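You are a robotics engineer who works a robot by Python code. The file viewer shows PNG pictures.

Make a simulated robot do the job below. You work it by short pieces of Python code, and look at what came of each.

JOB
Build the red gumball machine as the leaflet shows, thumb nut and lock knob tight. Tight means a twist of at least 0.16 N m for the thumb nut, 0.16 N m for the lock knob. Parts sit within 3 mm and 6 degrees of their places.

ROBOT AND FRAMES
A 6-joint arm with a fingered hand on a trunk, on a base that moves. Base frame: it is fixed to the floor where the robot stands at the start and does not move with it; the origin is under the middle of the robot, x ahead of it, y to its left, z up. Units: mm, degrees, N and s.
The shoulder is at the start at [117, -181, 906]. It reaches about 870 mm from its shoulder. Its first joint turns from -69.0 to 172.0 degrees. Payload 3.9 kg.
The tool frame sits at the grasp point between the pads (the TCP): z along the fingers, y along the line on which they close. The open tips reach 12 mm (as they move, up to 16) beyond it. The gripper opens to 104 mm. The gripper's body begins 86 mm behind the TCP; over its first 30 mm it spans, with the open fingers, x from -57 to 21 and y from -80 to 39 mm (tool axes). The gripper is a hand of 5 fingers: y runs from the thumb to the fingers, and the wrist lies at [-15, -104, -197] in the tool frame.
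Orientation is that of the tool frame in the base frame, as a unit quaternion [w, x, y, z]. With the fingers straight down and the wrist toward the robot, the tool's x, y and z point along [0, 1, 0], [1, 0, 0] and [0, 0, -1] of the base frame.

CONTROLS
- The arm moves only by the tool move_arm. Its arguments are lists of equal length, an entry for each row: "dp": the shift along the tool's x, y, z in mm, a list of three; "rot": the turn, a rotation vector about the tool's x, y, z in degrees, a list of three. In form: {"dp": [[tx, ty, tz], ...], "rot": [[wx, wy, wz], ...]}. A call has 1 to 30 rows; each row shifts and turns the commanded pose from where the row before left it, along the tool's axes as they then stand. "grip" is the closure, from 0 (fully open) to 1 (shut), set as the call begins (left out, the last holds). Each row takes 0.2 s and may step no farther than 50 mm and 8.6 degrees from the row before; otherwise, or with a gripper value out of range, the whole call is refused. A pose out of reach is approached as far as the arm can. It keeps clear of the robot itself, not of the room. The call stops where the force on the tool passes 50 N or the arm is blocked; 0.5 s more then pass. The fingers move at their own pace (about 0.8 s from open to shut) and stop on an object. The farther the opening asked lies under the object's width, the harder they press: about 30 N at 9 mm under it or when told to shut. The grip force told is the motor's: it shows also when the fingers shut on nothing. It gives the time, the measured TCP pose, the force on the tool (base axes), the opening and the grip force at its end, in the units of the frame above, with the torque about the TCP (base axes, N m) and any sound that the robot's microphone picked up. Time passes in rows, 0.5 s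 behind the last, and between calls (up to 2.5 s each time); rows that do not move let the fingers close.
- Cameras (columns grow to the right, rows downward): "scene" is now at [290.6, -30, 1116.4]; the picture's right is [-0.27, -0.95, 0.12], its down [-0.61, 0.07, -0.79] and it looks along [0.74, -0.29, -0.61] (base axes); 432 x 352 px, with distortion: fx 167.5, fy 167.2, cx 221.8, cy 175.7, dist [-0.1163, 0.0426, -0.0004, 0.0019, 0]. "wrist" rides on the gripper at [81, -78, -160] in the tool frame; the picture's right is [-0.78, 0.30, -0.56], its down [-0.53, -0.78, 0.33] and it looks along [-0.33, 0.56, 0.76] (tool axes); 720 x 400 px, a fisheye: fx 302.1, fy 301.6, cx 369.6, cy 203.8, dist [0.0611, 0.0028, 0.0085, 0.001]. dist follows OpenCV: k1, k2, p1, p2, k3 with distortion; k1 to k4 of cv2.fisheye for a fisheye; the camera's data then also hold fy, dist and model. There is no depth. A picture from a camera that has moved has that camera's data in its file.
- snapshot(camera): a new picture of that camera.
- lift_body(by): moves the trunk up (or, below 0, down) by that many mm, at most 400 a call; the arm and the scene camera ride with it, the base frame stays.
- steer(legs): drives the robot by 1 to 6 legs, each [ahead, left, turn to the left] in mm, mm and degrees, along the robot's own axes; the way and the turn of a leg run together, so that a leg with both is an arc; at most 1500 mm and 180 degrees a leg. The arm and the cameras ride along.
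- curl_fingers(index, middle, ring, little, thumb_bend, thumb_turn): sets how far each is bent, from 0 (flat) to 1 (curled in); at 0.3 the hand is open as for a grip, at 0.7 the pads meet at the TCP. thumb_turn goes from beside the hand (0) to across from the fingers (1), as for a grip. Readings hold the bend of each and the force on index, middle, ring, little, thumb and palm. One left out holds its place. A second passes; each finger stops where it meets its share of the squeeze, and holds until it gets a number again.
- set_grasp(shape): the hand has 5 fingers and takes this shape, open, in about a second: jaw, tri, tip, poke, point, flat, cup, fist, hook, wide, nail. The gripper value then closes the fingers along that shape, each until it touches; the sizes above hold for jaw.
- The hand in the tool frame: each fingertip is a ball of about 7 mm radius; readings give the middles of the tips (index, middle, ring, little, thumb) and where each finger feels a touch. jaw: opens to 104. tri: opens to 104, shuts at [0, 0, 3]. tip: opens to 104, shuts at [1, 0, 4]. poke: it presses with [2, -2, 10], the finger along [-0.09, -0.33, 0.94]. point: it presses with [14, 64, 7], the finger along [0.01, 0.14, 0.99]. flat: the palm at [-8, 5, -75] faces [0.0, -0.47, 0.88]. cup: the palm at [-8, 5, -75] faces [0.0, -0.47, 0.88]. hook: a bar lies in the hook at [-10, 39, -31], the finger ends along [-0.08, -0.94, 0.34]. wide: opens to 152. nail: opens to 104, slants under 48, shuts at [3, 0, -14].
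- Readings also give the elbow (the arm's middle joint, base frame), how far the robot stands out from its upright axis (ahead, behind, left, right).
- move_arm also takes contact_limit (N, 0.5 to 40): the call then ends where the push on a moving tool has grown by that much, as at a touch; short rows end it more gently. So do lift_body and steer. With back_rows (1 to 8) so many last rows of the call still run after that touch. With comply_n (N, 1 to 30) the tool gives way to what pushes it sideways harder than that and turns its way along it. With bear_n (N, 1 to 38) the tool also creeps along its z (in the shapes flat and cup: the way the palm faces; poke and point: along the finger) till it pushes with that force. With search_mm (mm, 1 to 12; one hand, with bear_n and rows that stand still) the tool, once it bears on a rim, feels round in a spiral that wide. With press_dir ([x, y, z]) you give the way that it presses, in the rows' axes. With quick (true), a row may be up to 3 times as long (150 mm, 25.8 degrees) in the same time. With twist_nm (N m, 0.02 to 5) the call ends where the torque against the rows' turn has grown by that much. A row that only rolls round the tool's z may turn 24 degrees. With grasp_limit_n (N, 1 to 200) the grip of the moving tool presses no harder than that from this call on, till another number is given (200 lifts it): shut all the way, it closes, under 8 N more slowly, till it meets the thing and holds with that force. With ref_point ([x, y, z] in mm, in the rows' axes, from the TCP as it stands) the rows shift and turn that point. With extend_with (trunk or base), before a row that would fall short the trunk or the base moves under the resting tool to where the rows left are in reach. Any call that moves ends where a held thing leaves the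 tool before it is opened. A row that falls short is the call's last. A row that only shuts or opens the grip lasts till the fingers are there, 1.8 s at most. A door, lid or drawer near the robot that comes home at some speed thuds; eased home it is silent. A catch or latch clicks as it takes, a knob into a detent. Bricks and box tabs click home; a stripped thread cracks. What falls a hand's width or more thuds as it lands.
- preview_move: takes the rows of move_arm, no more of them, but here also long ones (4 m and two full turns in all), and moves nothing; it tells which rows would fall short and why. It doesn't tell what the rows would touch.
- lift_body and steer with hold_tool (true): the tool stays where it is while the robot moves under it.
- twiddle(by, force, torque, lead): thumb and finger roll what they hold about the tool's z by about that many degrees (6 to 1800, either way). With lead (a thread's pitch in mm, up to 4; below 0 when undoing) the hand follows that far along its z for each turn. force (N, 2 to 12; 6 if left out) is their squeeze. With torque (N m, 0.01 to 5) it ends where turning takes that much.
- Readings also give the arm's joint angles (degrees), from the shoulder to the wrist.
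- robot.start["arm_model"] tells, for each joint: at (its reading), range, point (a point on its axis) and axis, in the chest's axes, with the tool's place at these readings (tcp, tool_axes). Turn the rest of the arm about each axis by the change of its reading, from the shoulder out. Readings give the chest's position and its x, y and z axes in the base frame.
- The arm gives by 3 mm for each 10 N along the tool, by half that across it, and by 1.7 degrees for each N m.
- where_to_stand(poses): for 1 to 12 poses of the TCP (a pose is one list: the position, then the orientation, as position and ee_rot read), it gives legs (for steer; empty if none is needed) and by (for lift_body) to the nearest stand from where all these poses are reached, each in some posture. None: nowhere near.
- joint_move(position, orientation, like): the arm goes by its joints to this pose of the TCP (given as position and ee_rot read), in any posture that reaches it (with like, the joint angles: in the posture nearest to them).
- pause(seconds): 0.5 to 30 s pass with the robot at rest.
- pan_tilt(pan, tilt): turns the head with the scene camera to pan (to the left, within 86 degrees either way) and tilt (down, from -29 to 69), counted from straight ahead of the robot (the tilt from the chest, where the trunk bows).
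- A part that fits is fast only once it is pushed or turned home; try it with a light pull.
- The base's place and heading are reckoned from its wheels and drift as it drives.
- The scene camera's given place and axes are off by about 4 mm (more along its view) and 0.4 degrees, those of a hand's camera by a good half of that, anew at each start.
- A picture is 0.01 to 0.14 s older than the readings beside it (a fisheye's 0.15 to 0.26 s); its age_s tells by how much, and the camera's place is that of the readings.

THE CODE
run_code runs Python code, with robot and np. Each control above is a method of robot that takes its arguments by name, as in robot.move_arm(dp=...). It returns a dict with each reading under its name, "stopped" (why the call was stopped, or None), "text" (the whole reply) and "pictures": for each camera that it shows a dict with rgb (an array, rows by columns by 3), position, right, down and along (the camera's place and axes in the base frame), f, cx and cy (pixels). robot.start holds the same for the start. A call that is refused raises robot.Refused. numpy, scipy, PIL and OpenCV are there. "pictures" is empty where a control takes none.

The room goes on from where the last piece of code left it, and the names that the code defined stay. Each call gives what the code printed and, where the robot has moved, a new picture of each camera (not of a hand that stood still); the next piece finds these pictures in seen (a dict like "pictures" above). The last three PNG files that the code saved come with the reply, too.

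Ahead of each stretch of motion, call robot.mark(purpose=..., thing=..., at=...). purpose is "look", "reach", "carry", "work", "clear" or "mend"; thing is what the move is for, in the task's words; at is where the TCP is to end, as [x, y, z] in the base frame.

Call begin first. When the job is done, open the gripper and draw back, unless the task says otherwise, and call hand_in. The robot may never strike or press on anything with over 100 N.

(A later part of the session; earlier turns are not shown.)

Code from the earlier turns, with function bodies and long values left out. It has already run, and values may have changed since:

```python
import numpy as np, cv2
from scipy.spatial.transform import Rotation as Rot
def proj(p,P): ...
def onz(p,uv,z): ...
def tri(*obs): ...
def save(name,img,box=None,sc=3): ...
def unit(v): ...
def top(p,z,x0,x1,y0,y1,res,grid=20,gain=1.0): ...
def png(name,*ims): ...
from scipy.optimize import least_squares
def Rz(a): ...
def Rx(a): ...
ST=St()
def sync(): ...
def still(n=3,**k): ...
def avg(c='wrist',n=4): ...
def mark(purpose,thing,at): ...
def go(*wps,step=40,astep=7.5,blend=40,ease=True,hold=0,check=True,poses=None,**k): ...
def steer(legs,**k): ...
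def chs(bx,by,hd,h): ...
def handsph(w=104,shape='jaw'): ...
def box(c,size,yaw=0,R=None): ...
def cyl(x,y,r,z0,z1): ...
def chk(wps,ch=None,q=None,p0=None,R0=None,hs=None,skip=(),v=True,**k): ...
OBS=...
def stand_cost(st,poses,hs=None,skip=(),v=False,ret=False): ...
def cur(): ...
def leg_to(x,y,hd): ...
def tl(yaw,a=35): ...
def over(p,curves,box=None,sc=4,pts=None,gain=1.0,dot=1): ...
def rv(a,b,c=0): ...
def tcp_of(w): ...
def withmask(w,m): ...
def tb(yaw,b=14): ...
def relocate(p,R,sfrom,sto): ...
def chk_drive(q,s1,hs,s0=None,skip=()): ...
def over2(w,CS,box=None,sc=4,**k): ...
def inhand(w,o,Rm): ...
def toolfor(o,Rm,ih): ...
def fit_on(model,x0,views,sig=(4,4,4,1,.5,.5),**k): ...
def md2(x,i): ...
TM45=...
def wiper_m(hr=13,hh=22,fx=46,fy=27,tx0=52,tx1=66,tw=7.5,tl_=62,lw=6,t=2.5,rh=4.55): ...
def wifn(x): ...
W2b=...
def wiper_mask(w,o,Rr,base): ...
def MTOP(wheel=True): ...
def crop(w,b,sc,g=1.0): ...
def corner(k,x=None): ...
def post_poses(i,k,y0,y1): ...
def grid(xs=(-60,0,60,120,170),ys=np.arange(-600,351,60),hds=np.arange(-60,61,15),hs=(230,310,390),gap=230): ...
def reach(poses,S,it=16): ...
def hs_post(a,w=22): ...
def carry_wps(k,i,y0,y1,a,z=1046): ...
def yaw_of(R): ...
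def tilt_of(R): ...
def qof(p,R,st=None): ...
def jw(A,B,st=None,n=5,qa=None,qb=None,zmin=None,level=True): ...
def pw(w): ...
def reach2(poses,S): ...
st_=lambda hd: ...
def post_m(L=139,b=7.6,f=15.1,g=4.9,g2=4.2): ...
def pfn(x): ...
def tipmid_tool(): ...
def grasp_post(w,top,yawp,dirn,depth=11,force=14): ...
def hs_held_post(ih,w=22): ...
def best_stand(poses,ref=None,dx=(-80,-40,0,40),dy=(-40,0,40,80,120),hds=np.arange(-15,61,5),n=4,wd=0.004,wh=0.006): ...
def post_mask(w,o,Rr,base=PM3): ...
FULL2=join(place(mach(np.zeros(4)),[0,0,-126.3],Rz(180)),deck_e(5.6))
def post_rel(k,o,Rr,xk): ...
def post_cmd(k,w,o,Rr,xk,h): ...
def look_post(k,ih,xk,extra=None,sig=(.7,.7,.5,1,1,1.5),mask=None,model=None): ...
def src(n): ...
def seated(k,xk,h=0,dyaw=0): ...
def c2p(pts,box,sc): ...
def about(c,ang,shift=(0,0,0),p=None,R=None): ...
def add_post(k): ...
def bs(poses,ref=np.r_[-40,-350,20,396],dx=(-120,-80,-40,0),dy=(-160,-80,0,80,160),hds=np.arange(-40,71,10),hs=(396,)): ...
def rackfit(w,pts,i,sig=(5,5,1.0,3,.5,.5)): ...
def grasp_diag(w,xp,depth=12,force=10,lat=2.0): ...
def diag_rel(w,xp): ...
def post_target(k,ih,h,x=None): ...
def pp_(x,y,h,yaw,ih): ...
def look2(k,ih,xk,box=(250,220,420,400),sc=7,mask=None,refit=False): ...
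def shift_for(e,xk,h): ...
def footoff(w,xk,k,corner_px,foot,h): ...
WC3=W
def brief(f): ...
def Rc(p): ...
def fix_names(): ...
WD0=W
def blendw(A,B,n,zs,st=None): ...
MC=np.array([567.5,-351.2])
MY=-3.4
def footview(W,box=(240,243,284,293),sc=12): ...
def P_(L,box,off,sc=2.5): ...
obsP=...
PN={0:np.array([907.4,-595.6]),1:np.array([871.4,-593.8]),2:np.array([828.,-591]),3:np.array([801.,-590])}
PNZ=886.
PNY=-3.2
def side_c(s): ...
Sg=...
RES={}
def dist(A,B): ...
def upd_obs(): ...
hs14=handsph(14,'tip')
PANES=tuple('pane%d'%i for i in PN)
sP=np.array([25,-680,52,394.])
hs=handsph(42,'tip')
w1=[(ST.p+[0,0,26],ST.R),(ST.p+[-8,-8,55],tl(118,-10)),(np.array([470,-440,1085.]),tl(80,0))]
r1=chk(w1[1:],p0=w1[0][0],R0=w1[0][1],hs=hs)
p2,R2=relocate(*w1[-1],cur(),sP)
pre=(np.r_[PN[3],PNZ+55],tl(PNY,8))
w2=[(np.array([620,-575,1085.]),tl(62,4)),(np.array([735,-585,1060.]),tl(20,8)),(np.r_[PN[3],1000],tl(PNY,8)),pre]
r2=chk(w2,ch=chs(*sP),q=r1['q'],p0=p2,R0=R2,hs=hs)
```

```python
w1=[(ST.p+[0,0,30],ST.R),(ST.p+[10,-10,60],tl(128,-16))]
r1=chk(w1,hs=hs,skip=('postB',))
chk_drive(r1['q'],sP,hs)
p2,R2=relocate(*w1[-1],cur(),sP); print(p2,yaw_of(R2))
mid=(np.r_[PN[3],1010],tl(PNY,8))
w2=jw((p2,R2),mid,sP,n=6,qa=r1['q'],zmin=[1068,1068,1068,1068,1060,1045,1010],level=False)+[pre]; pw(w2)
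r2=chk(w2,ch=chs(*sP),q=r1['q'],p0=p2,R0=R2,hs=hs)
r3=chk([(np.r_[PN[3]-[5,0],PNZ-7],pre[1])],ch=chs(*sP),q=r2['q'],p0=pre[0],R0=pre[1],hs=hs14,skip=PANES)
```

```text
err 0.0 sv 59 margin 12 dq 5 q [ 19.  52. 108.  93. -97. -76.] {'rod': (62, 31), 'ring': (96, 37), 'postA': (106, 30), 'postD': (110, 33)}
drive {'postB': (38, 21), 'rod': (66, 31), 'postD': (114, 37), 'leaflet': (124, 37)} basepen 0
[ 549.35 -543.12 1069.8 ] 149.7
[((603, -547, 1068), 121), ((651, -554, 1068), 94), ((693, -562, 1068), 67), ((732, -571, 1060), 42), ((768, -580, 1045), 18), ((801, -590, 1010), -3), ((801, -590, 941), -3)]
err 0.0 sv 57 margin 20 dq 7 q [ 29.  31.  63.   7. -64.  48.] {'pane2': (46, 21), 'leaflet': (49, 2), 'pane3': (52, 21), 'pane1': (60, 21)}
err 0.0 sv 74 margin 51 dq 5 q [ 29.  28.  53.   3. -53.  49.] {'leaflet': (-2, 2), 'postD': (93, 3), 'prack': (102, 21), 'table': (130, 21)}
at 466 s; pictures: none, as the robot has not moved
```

```python
def pane_poses(pn,s,y,t,b=0):
    return [(np.r_[PN[pn],z],tl(PNY,t)@Rx(-b)) for z in (880,1010)]+[(np.r_[side_c(s),z],tl(MY+y,t)) for z in (1010,1165)]
print(tb(0,10)[:,2], tb(0,10)[:,1])
for t in (0,8):
    poses=pane_poses(2,'K',0,t)+pane_poses(3,'L',90,t,5)
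    best_stand(poses,ref=[40,-680,53,394],dx=(-30,-15,0,15,30),dy=(-60,-30,0,30,60),hds=np.arange(44,66,3),n=3,wd=0.001,wh=0.001)
    poses=pane_poses(1,'R',90,t)+pane_poses(0,'F',0,t)[:2]
    best_stand(poses,ref=[100,-680,58,394],dx=(-30,-15,0,15,30),dy=(-60,-30,0,30,60),hds=np.arange(44,71,3),n=3,wd=0.001,wh=0.001)
```

```text
[ 0.17  0.   -0.98] [0.98 0.   0.17]
[  55. -710.   53.  394.] 0.03 [0. 0. 0. 0. 0. 0. 0. 0.] [ 38.  24.  41.  -9. -54.  49.]
[  55. -740.   59.  394.] 0.07 [0. 0. 0. 0. 0. 0. 0. 0.] [ 35.  28.  43.  -6. -56.  53.]
[  70. -740.   56.  394.] 0.07 [0. 0. 0. 0. 0. 0. 0. 0.] [ 35.  24.  46.  -9. -58.  52.]
[ 100. -740.   68.  394.] 1.43 [0.  0.4 0.  1.4 1.1 0.1] [ 18.  40.  57.   6. -61.  61.]
[ 100. -710.   65.  394.] 1.45 [0.  0.3 0.  1.4 0.6 0.1] [ 17.  40.  59.   7. -61.  59.]
[ 100. -680.   62.  394.] 1.72 [0.  0.3 0.  1.7 0.3 0. ] [ 17.  39.  60.   7. -60.  57.]
[  40. -680.   50.  394.] 0.00 [0. 0. 0. 0. 0. 0. 0. 0.] [ 37.  26.  41.   1. -48.  45.]
[  40. -710.   56.  394.] 0.03 [0. 0. 0. 0. 0. 0. 0. 0.] [ 33.  30.  45.   3. -50.  50.]
[  55. -710.   53.  394.] 0.03 [0. 0. 0. 0. 0. 0. 0. 0.] [ 33.  26.  48.   0. -52.  50.]
[ 100. -650.   56.  394.] 0.76 [0.  0.1 0.  0.7 0.  0. ] [ 17.  38.  62.  12. -54.  54.]
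[ 100. -740.   65.  394.] 0.76 [0.  0.3 0.  0.7 0.5 0.1] [ 17.  39.  59.  10. -55.  62.]
[ 100. -680.   59.  394.] 0.86 [0.  0.2 0.  0.9 0.  0. ] [ 17.  38.  62.  11. -55.  57.]
at 466 s; pictures: none, as the robot has not moved
```

```python
sP=np.array([45,-690,52,394.])
r1=chk(w1,hs=hs,skip=('postB',))
chk_drive(r1['q'],sP,hs)
r=go(*w1,step=25,blend=12)
mark('reach','glass pane',np.r_[PN[2],PNZ-6])
r=steer([leg_to(*sP[:3])]); sync(); print(cur())
S1=avg('scene',3)
mid=(np.r_[PN[2],1010],tl(PNY,8)); pre=(np.r_[PN[2],PNZ+50],tl(PNY,8))
w2=jw((ST.p,ST.R),mid,cur(),n=6,zmin=[1068,1068,1068,1068,1060,1045,1010],level=False)+[pre]; pw(w2)
r2=chk(w2,hs=hs)
W=avg('wrist',3); Wdr=W
xk,CSk=fit_on(FULL2,np.r_[MC,880,MY+180,0,0],[withmask(W,TM45)],sig=(10,10,3,1.5,.7,.7))
png('a.png',over2(W,CSk,(200,50,500,300),4))
```

```text
err 0.0 sv 59 margin 12 dq 5 q [ 19.  52. 108.  93. -97. -76.] {'rod': (62, 31), 'ring': (96, 37), 'postA': (106, 30), 'postD': (110, 33)}
drive {'postB': (38, 21), 'rod': (66, 31), 'leaflet': (108, 37), 'postD': (110, 37)} basepen 0
t 467.4 stop None | p [ 490.8 -425.2 1068.5] err [-1.3  2.4 -1.3] rerr [0.38 0.2  0.03] | F [0.3, 0.2, -0.2] M [0.0, -0.03, -0.01] | w 42.6 gf 0.1 [0.1, 0.0, 0.0, 0.0, 0.0, 0.0] | q [19.4, 51.4, 0.0, 107.6, 92.9, -96.7, -76.0]
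   > joints allow a turn about the tool's z of: [40.0, -10.0]
t 470.5 stop None | p [ 569.7 -551.2 1069.4] err [0. 0. 0.] rerr [0. 0. 0.] | F [0.6, 0.6, 0.1] M [0.0, 0.0, 0.03] | w 42.6 gf 0.1 [0.0, 0.1, 0.0, 0.0, 0.0, 0.0] | q [19.3, 51.3, 0.0, 107.7, 92.9, -96.6, -75.9]
   base [45.2, -689.3, 51.6] chest [31.1, -712.6, 1342.6] out [470.0, 326.0, 296.0, 518.0]
[  45.2 -689.3   51.6  394. ]
[((627, -553, 1068), 121), ((677, -560, 1068), 93), ((721, -567, 1068), 66), ((761, -576, 1060), 41), ((796, -584, 1045), 17), ((828, -591, 1010), -3), ((828, -591, 936), -3)]
err 0.0 sv 59 margin 18 dq 7 q [ 33.  30.  58.   5. -62.  47.] {'pane3': (41, 37), 'pane1': (43, 21), 'pane2': (47, 21), 'leaflet': (51, 21)}
x [ 567.91 -351.92  881.38  177.      0.19   -0.21] 
 sd [0.27 0.61 0.78 0.28 0.15 0.26] n [164] mad [0.2]
box (200, 50, 500, 300) sc 4
at 470 s; pictures: scene, wrist, a.png
```

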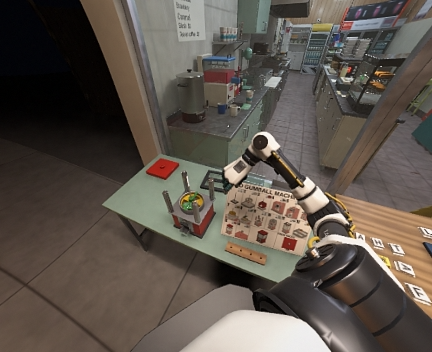

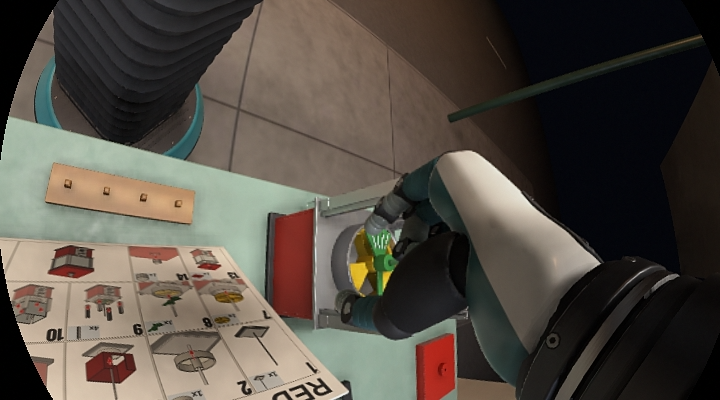

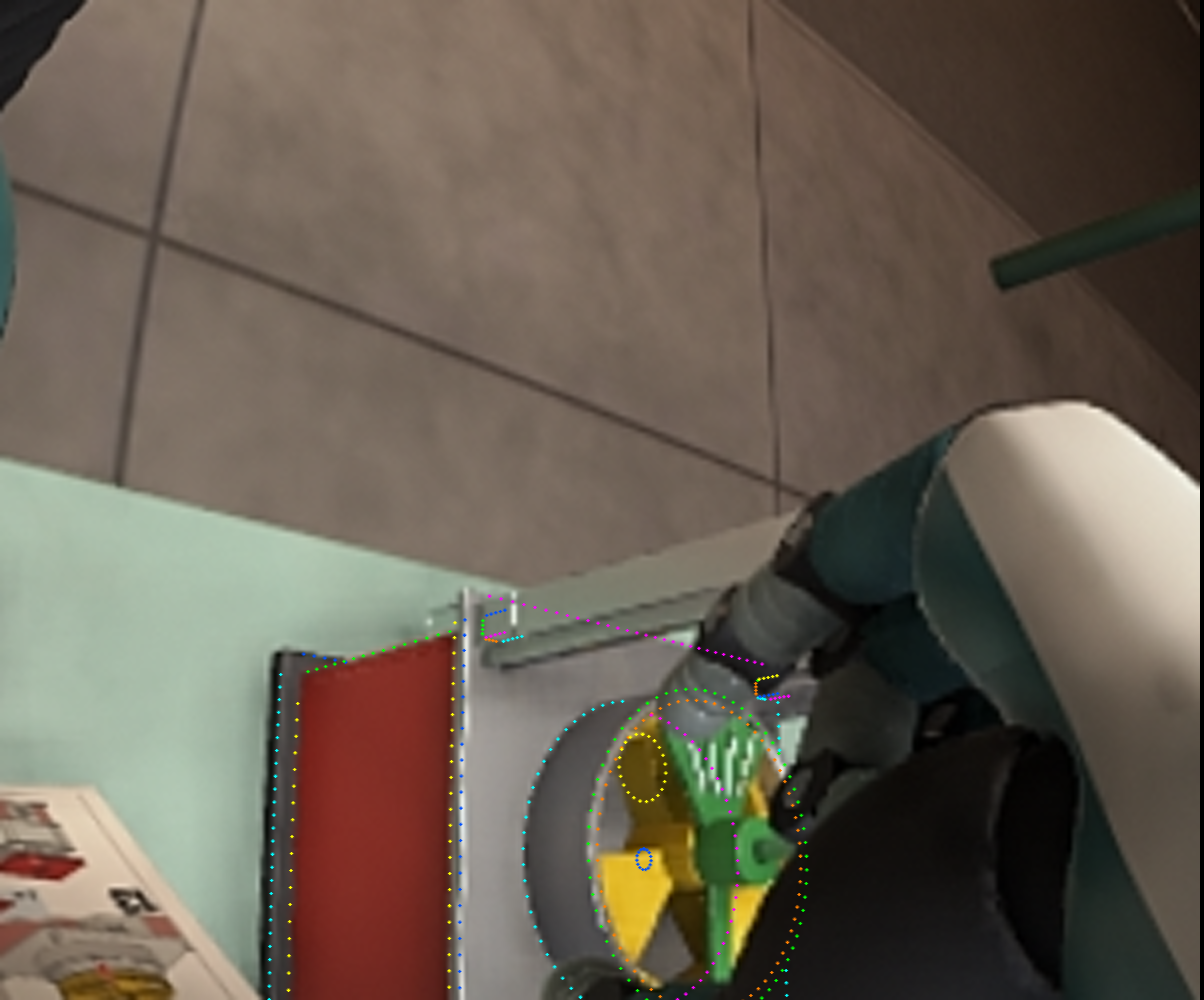

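```python
r=go(*w2,grip=1-15/104)
W=avg('wrist',4); WP1=W
print(r['fingertips'])
save('a.png',W['rgb'],(150,100,510,400),3.5)
```

```text
t 475.7 stop None | p [ 829.  -589.5  934.2] err [ 1.   1.5 -1.8] rerr [-0.13 -0.   -0.21] | F [0.2, -0.8, 0.2] M [-0.01, -0.01, 0.03] | w 15.4 gf 0.1 [0.1, 0.1, 0.0, 0.0, 0.0, 0.2] | q [32.9, 29.2, 0.0, 57.3, 4.0, -61.0, 47.2]
   > joints allow a turn about the tool's z of: [40.0, -60.0]
[[0.6, 12.7, 4.1], [-9.2, -4.2, -46.2], [-25.7, -6.8, -54.0], [-36.0, -7.7, -61.9], [0.1, -15.6, 3.2]]
at 476 s; pictures: scene, wrist, a.png
```

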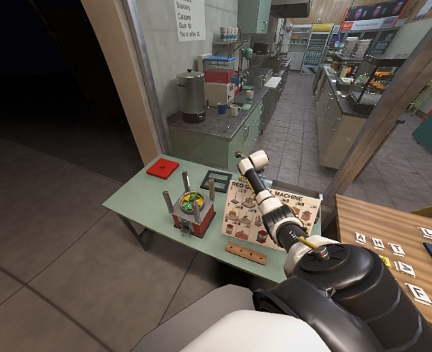

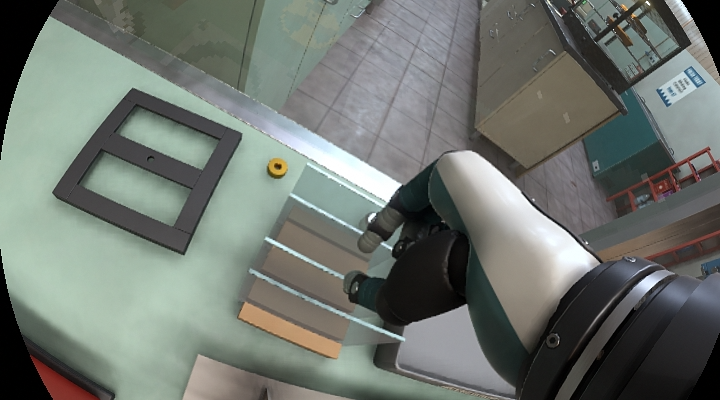

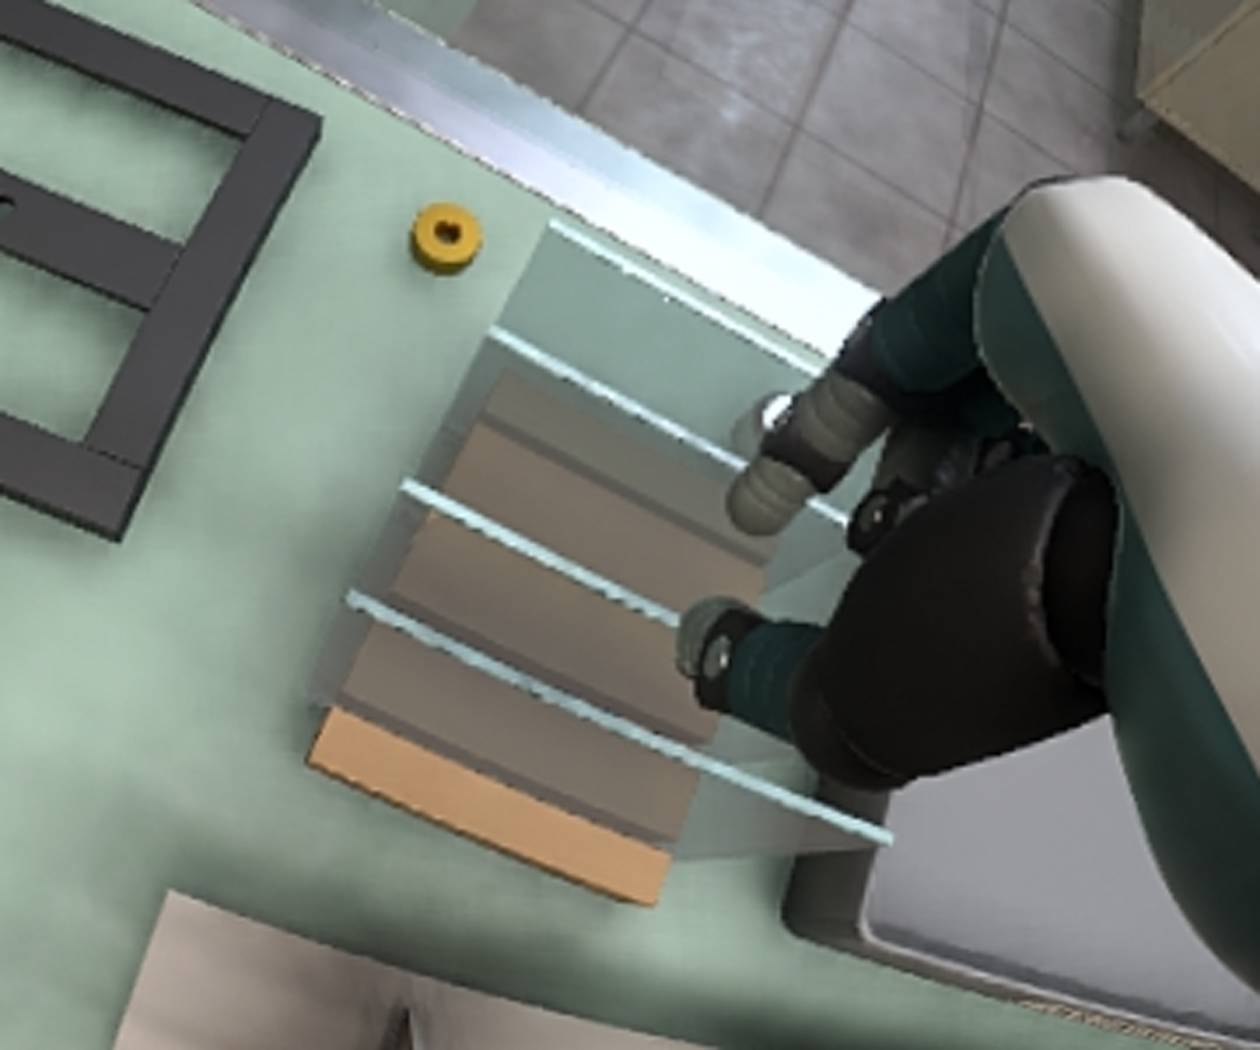

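```python
L={0:(550,222),1:(490,329),2:(402,484),3:(347,596),'3r':(893,839),'2m':(675,622),'1m':(845,522),'0m':(820,374)}
pp=c2p(L,(150,100),3.5)
for z in (884,886,888): 
    Q={k:np.ravel(onz(W,v,z)) for k,v in pp.items()}; print(z,{k:v[:2].round(1).tolist() for k,v in Q.items()},np.linalg.norm(Q[3]-Q['3r']).round(1))
for i in range(4): print(tri((W,pp[i]),(WC3,obsP['WC3'][i])))
print(tri((W,pp['3r']),(WC3,obsP['WC3'][7])))
png('a.png',top(W,886,780,930,-690,-500,0.15,grid=10))
```

```text
884 {0: [913.0, -531.6], 1: [877.6, -529.9], 2: [833.5, -527.0], 3: [806.1, -526.2], '3r': [799.2, -662.4], '2m': [829.9, -595.0], '1m': [871.7, -630.1], '0m': [909.1, -612.9]} 136.4
886 {0: [911.6, -531.5], 1: [876.5, -529.9], 2: [832.8, -527.0], 3: [805.6, -526.2], '3r': [798.8, -661.2], '2m': [829.2, -594.4], '1m': [870.7, -629.2], '0m': [907.7, -612.1]} 135.2
888 {0: [910.2, -531.5], 1: [875.4, -529.9], 2: [832.1, -527.0], 3: [805.2, -526.2], '3r': [798.4, -660.0], '2m': [828.5, -593.7], '1m': [869.6, -628.3], '0m': [906.3, -611.4]} 134.0
(array([ 915.56, -531.57,  881.13]), [0.4, 0.4])
(array([ 879.55, -529.97,  880.59]), [0.1, 0.1])
(array([ 834.51, -526.9 ,  882.07]), [0.3, 0.3])
(array([ 807.04, -526.07,  881.39]), [0.3, 0.3])
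(array([ 799.24, -663.05,  883.08]), [0.1, 0.1])
at 476 s; pictures: a.png
```

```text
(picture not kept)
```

```python
PNZ=882.; PW=138.; PH=139.; PT=4.
Q={k:np.ravel(onz(W,v,PNZ)) for k,v in pp.items()}
PNY=-3.0; u=Rz(PNY)@np.array([0,-1,0]); nx=Rz(PNY)@np.array([1,0,0])
for i in range(4): PN[i]=(Q[i]+u*PW/2)[:2]
print(PN)
for i in PN: OBS['pane%d'%i]=box([*PN[i],PNZ-70],[4,138,140],PNY)
def tipmid_now(): f=np.array(ST.r['fingertips']); return (f[0]+f[4])/2
def go_pane(w,c,off0,off1,depth=10):
    p,R=tcp_of(w); m=np.array([.4,-1.0,3.6]); d=np.r_[c,PNZ]-(p+R@m); print('move',d)
    Rk=ST.R.copy(); p0=ST.p+d
    r=go((p0+nx*off0+[0,0,16],Rk),(p0+nx*off0+[0,0,-1],Rk),(p0+nx*off1+[0,0,-depth],Rk),step=7,blend=3,contact_limit=3)
    if r['stopped']: raise RuntimeError('touch')
    return avg('wrist',3)
chk([(np.r_[PN[2]+[4,0],PNZ-6.5],ST.R)],hs=hs14,skip=PANES)
W=go_pane(W,PN[2],2.5,4.5)
save('a.png',W['rgb'],(200,130,480,400),4.5)
```

```text
{0: array([ 910.87, -600.52]), 1: array([ 875.08, -598.87]), 2: array([ 830.64, -595.88]), 3: array([ 802.96, -595.08])}
err 0.0 sv 55 margin 39 dq 8 q [ 36.  27.  41.   2. -48.  46.] {'leaflet': (21, 1), 'prack': (98, 21), 'postD': (123, 3), 'table': (126, 21)}
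move [  2.23  -7.15 -49.66]
t 478.6 stop None | p [ 833.7 -597.3  875. ] err [-1.02  1.08 -1.34] rerr [-0.13 -0.01 -0.05] | F [0.2, 0.6, 0.4] M [-0.01, -0.02, 0.02] | w 15.4 gf 0.1 [0.0, 0.0, 0.1, 0.0, 0.0, 0.0] | q [35.7, 27.1, 0.0, 41.8, 1.7, -48.0, 46.7]
   > joints allow a turn about the tool's z of: [30.0, -40.0]
at 479 s; pictures: scene, wrist, a.png
```

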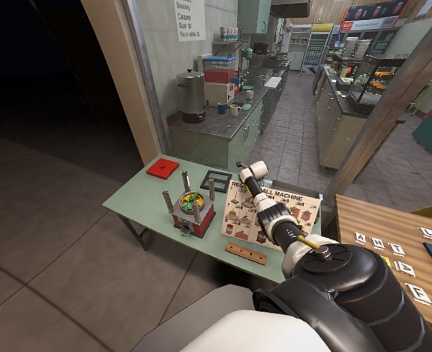

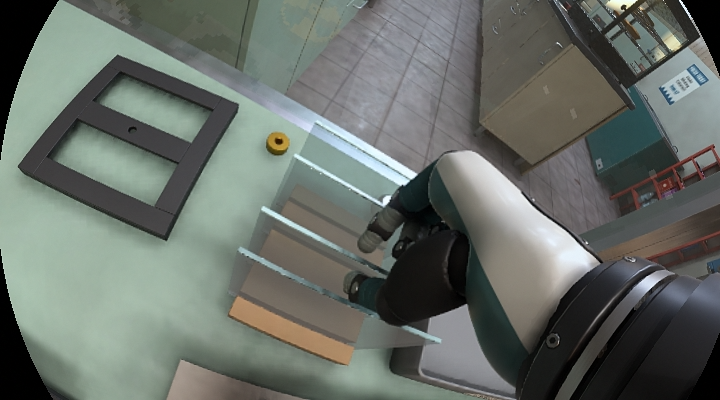

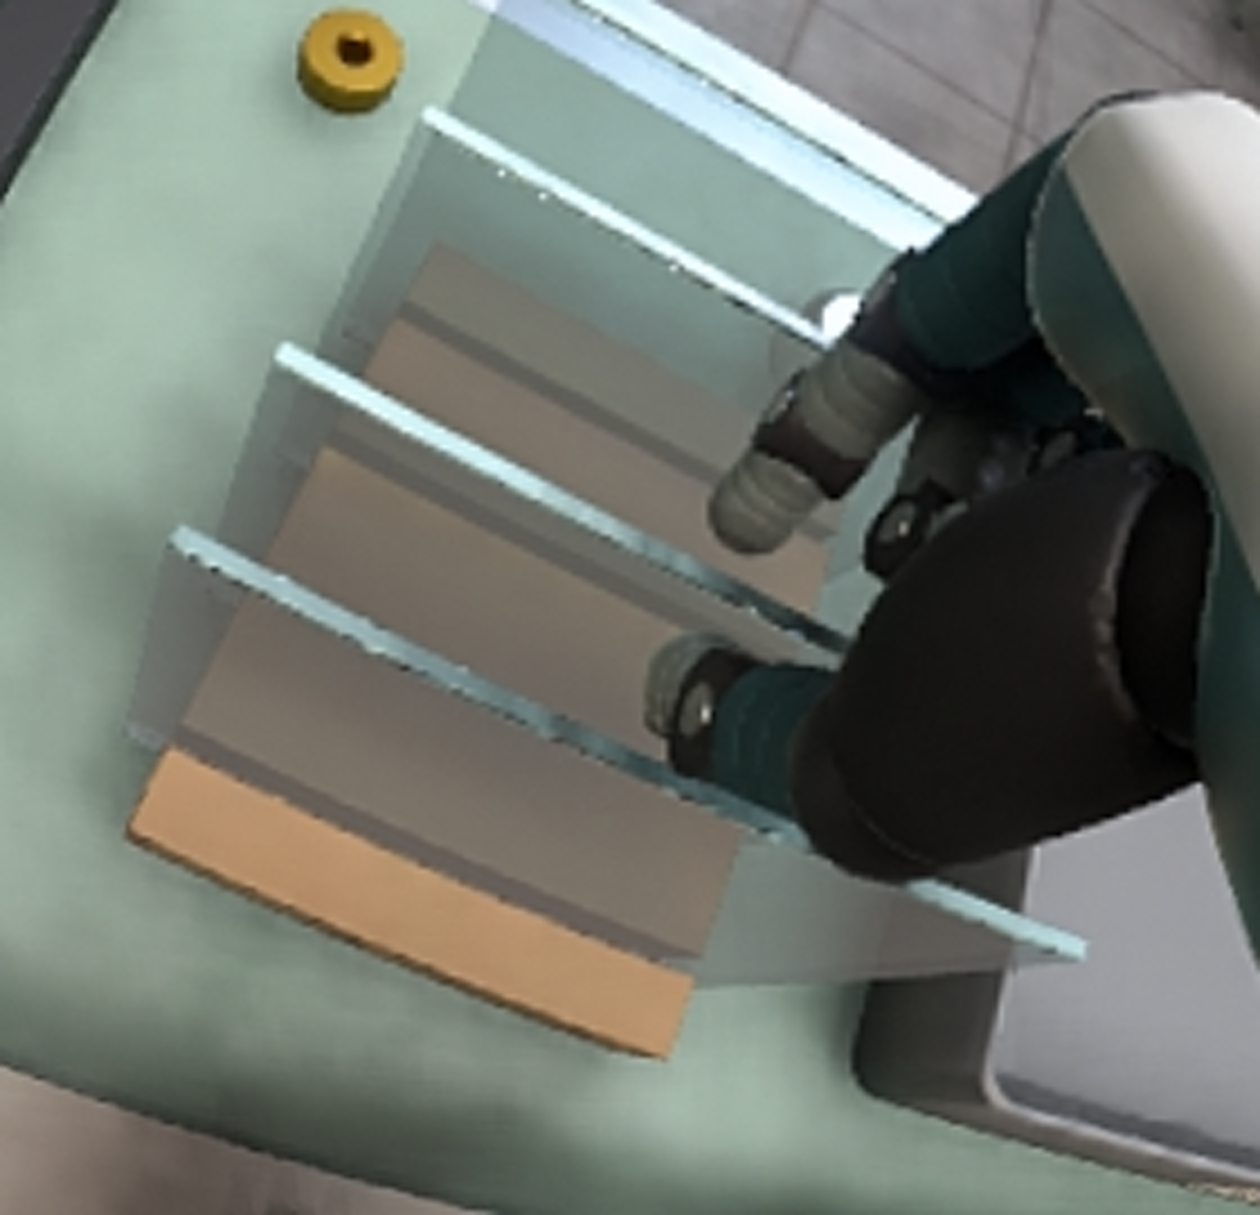

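```python
WP2=W
p2_=c2p({1:(425,114),2:(278,351),3:(174,537),'3r':(1087,951),'2m':(835,643)},(200,130),4.5)
for k in (1,2,3,'3r'): print(k,tri((W,p2_[k]),(WP1,pp[k]),(WC3,obsP['WC3'][k if k!='3r' else 7])), tri((W,p2_[k]),(WP1,pp[k]))[0])
p,R=tcp_of(W); m=p+R@np.array([.4,-1,3.6]); print('mid',m)
for z in (881,883):
    Q={k:np.ravel(onz(W,v,z)) for k,v in p2_.items()}; w_=np.linalg.norm(Q[3]-Q['3r']); d=unit(Q['2m']-Q[2])
    print(z,'width',w_.round(1),'yaw',np.degrees(np.arctan2(d[0],-d[1])).round(1),'pinch from centre: along',((m-Q[2])@d-w_/2).round(1),'normal',((m-Q[2])@nx).round(1),'depth',(z-m[2]).round(1))
```

```text
1 (array([ 879.09, -529.47,  880.99]), [0.6, 0.5, 0.2]) [ 879.35 -529.47  880.42]
2 (array([ 834.21, -526.66,  882.25]), [0.4, 0.3, 0.4]) [ 833.96 -526.71  882.31]
3 (array([ 806.49, -525.58,  881.84]), [0.8, 0.6, 0.6]) [ 805.21 -525.81  885.74]
3r (array([ 799.02, -663.1 ,  883.15]), [0.5, 0.3, 0.1]) [ 798.68 -662.21  884.48]
mid [ 833.31 -597.28  872.5 ]
881 width 140.1 yaw -3.2 pinch from centre: along 0.8 normal 2.6 depth 8.5
883 width 138.4 yaw -3.2 pinch from centre: along 1.5 normal 3.5 depth 10.5
at 479 s; pictures: none, as the robot has not moved
```

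```python
r=still(1,grip=1,grasp_limit_n=15); r=still(2); print(r['fingertips'],r['touch'])
Wg=avg('wrist',3)
if r['finger_force']>7:
    mark('carry','glass pane',np.r_[side_c('K'),1012])
    r=go((ST.p+[0,0,45],ST.R),step=7,contact_limit=6,hold=2)
    print(r['fingertips'],r['touch'])
W=avg('wrist',4)
save('a.png',W['rgb'],(200,130,480,400),4.5)
```

```text
t 480.2 stop None | p [ 833.8 -597.8  874.8] err [-0.92  0.58 -1.54] rerr [-0.13 -0.   -0.21] | F [0.7, 0.6, 0.1] M [-0.02, -0.01, 0.01] | w 0.3 gf 15.4 [13.3, 0.0, 0.0, 0.0, 13.2, 0.0] | q [35.7, 27.1, 0.0, 41.9, 1.7, -48.0, 46.8]
   > mean force: [0.17, 0.0, 0.16]
   > touch: [[0.3, 1.1, 4.4], -, -, -, [-0.2, -0.4, 3.6]]
   > joints allow a turn about the tool's z of: [30.0, -40.0]
t 480.8 stop None | p [ 833.8 -597.7  874.9] err [-0.92  0.68 -1.44] rerr [-0.05 -0.08 -0.22] | F [-0.2, -0.3, -0.6] M [0.01, 0.01, 0.02] | w 0.3 gf 14.8 [13.1, 0.0, 0.1, 0.0, 13.1, 0.0] | q [35.7, 27.1, 0.0, 41.9, 1.7, -48.0, 46.8]
   > mean force: [0.16, 0.06, -0.04]
   > touch: [[1.0, 0.5, 3.9], -, -, -, [-0.6, -1.2, 3.4]]
   > joints allow a turn about the tool's z of: [30.0, -40.0]
[[0.6, 5.9, 3.2], [-9.1, -2.5, -57.7], [-24.9, -5.7, -64.0], [-35.8, -5.9, -69.5], [0.1, -7.3, 2.2]] [[1.0, 0.5, 3.9], None, None, None, [-0.6, -1.2, 3.4]]
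t 483.3 stop None | p [ 835.5 -599.2  921.5] err [ 0.78 -0.82  0.16] rerr [ 0.03 -0.02  0.03] | F [0.5, -1.0, -1.0] M [0.03, 0.0, -0.02] | w 0.3 gf 15.1 [13.1, 0.0, 0.0, 0.1, 13.1, 0.0] | q [33.2, 29.6, 0.0, 53.7, 4.6, -57.7, 46.5]
   > mean force: [0.17, -0.05, -0.57]
   > touch: [[1.1, 1.1, 2.6], -, -, -, [0.1, -0.8, 2.7]]
   > joints allow a turn about the tool's z of: [40.0, -60.0]
[[0.6, 5.9, 3.2], [-9.0, -2.1, -58.5], [-25.7, -3.8, -65.2], [-37.1, -5.5, -70.2], [0.2, -6.1, 2.0]] [[1.1, 1.1, 2.6], None, None, None, [0.1, -0.8, 2.7]]
at 483 s; pictures: scene, wrist, a.png
```

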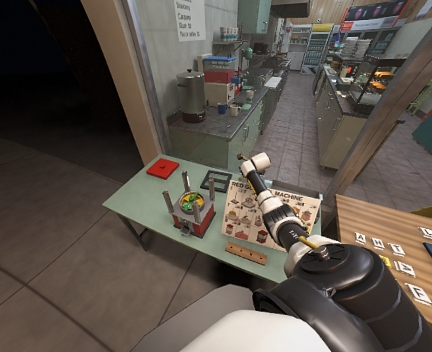

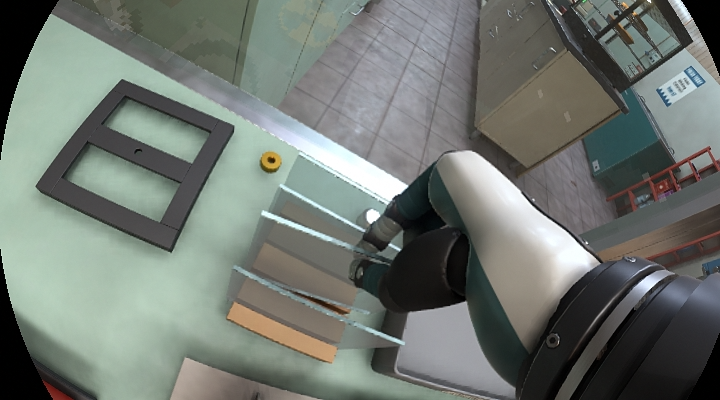

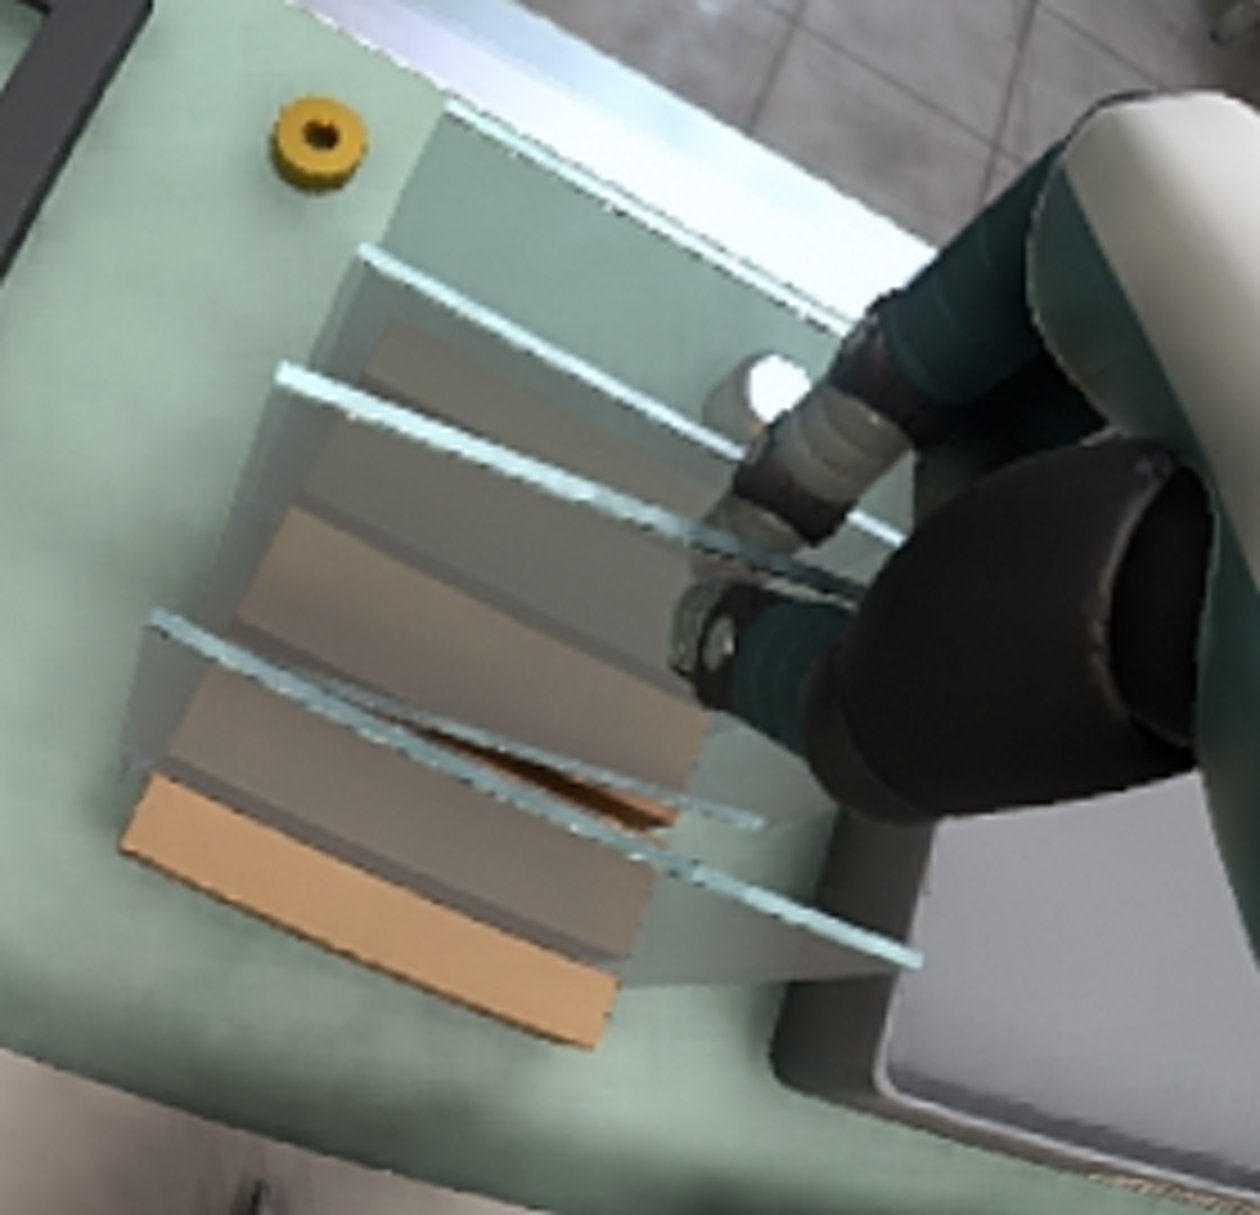

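```python
PCN={'TL':(0,69,0),'TR':(0,-69,0),'BL':(0,69,-PH),'BR':(0,-69,-PH)}
def pane_curves(o,R,n=24):
    P={k:o+R@np.array(v,float) for k,v in PCN.items()}
    return [np.linspace(P[a],P[b],n) for a,b in (('TL','TR'),('TL','BL'),('TR','BR'),('BL','BR'))]
def panefit(w,corn,edges,ih,sig=(3,1,1.5,6,6,6),size=None):
    """corn: corner pixels; edges: {('TL','TR'):[pixels]}; pose about the pinch"""
    p,R=tcp_of(w); Rb=R@ih[1]; o=p+R@ih[0]; c=p+R@np.array([.4,-.4,3.0])-o
    pose=lambda x:(o+Rb@x[[1,0,2]]+c-rv(*x[3:6])@c,rv(*x[3:6])@Rb)
    def res(x):
        a,b=pose(x); out=[]
        V={k:np.array(v,float)*([1,1+x[6]/138,1+x[7]/139] if size else 1) for k,v in PCN.items()}
        for k,uv in corn.items(): out+=list((proj(w,a+b@V[k])[0]-uv)/.5)
        for (k1,k2),L in edges.items():
            U=proj(w,np.linspace(a+b@V[k1],a+b@V[k2],60))
            for uv in L:
                j=min(np.linalg.norm(U-uv,axis=1).argmin(),58); t=unit(U[j+1]-U[j]); out.append(((uv[0]-U[j,0])*t[1]-(uv[1]-U[j,1])*t[0])/.4)
        return np.r_[out,x[:6]/np.array(sig),x[6:]/(size or 1)]
    s=least_squares(res,np.zeros(8)); a,b=pose(s.x)
    print('pane x',s.x.round(2),'res',np.abs(s.fun[:-8]).max().round(1),'at',a.round(1),Rot.from_matrix(b).as_euler('xyz',degrees=True).round(2)); return a,b
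p,R=tcp_of(WP2)
ihN=(R.T@(np.r_[833.3,-596.2,882]-p),R.T@Rz(PNY))
cp=lambda L,box,sc:[tuple(c2p({0:v},box,sc)[0]) for v in L]
o1,R1=panefit(W,c2p({'TL':(277,371),'BR':(765,825)},(200,130),4.5),{('TL','TR'):cp([(560,482),(850,600)],(200,130),4.5),('BL','BR'):cp([(400,718)],(200,130),4.5),('TL','BL'):cp([(205,610)],(200,130),4.5)},ihN)
ihP=inhand(W,o1,R1); print(ihP)
png('a.png',over(W,pane_curves(o1,R1),(200,130,480,400),4.5))
def hs_pane(ih,w=14):
    G=np.array([[0,y,z] for y in np.linspace(-63,63,7) for z in np.linspace(-133,-20,6)])
    return np.r_[handsph(w,'tip'),np.c_[G@ih[1].T+ih[0],np.full(len(G),7)]]
def pane_pose(x,y,zb,yaw,ih): return toolfor(np.array([x,y,zb+PH]),Rz(yaw),ih)
hs=hs_pane(ihP); OBS.pop('pane2',None)
cK=side_c('K')
wps=[(ST.p+[0,0,115],ST.R),pane_pose(795,-480,1010,MY,ihP),pane_pose(700,-380,1038,MY,ihP),pane_pose(*cK,1036,MY,ihP)]; pw(wps)
r2=chk(wps,hs=hs)
```

```text
pane x [-0.28  1.24  2.47 -1.14  2.21  6.31  0.    0.  ] res 2.5 at [ 836.4 -596.9  929.3] [-1.09  2.13  3.29]
(array([ 2.98,  0.36, -8.12]), array([[ 0.11,  0.98,  0.16],
       [ 0.99, -0.12,  0.04],
       [ 0.05,  0.16, -0.99]]))
box (200, 130, 480, 400) sc 4.5
[((834, -598, 1036), -3), ((794, -481, 1140), -10), ((699, -381, 1168), -10), ((644, -357, 1166), -10)]
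err 0.0 sv 72 margin 17 dq 6 q [ 54.  -6.  73. -35. -98.  54.] {'pane3': (11, 74), 'postD': (15, 38), 'postC': (15, 74), 'prack': (21, 74)}
at 483 s; pictures: a.png
```

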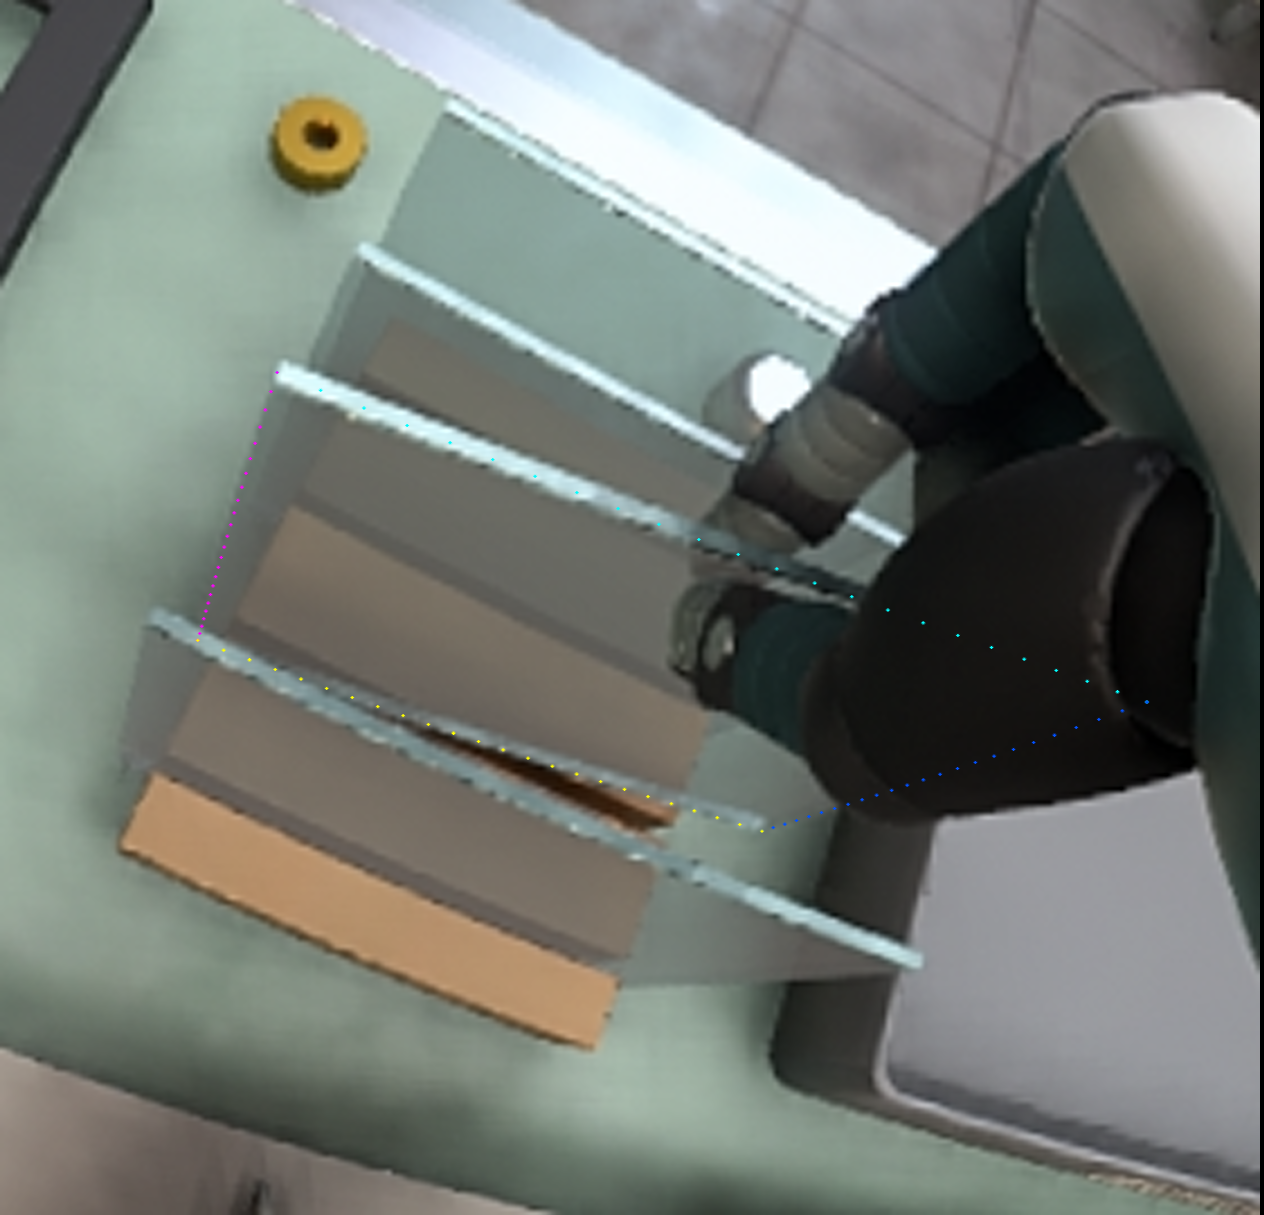

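```python
r=go(*wps,step=32,astep=5,hold=3)
W=avg('wrist',6); WK1=W
p,R=tcp_of(W); o_,R_=p+R@ihP[0],R@ihP[1]
save('a.png',W['rgb'],(220,170,460,400),5.5)
png('b.png',over(W,pane_curves(o_,R_),(220,170,460,400),5.5))
```

```text
t 487.6 stop None | p [ 644.2 -355.7 1166.9] err [-0.52  1.7   0.4 ] rerr [-0.24  0.01  0.15] | F [0.5, 0.0, -0.2] M [-0.02, 0.02, -0.01] | w 0.0 gf 15.6 [13.1, 0.1, 0.0, 0.0, 13.1, 0.0] | q [53.7, -6.0, 0.0, 73.2, -35.5, -98.5, 54.0]
   > mean force: [-0.16, -0.09, -0.6]
   > touch: [[0.9, 1.5, 4.5], -, -, -, [1.4, -1.8, 2.9]]
   > joints allow a turn about the tool's z of: [60.0, -150.0]
box (220, 170, 460, 400) sc 5.5
at 488 s; pictures: scene, wrist, a.png, b.png
```

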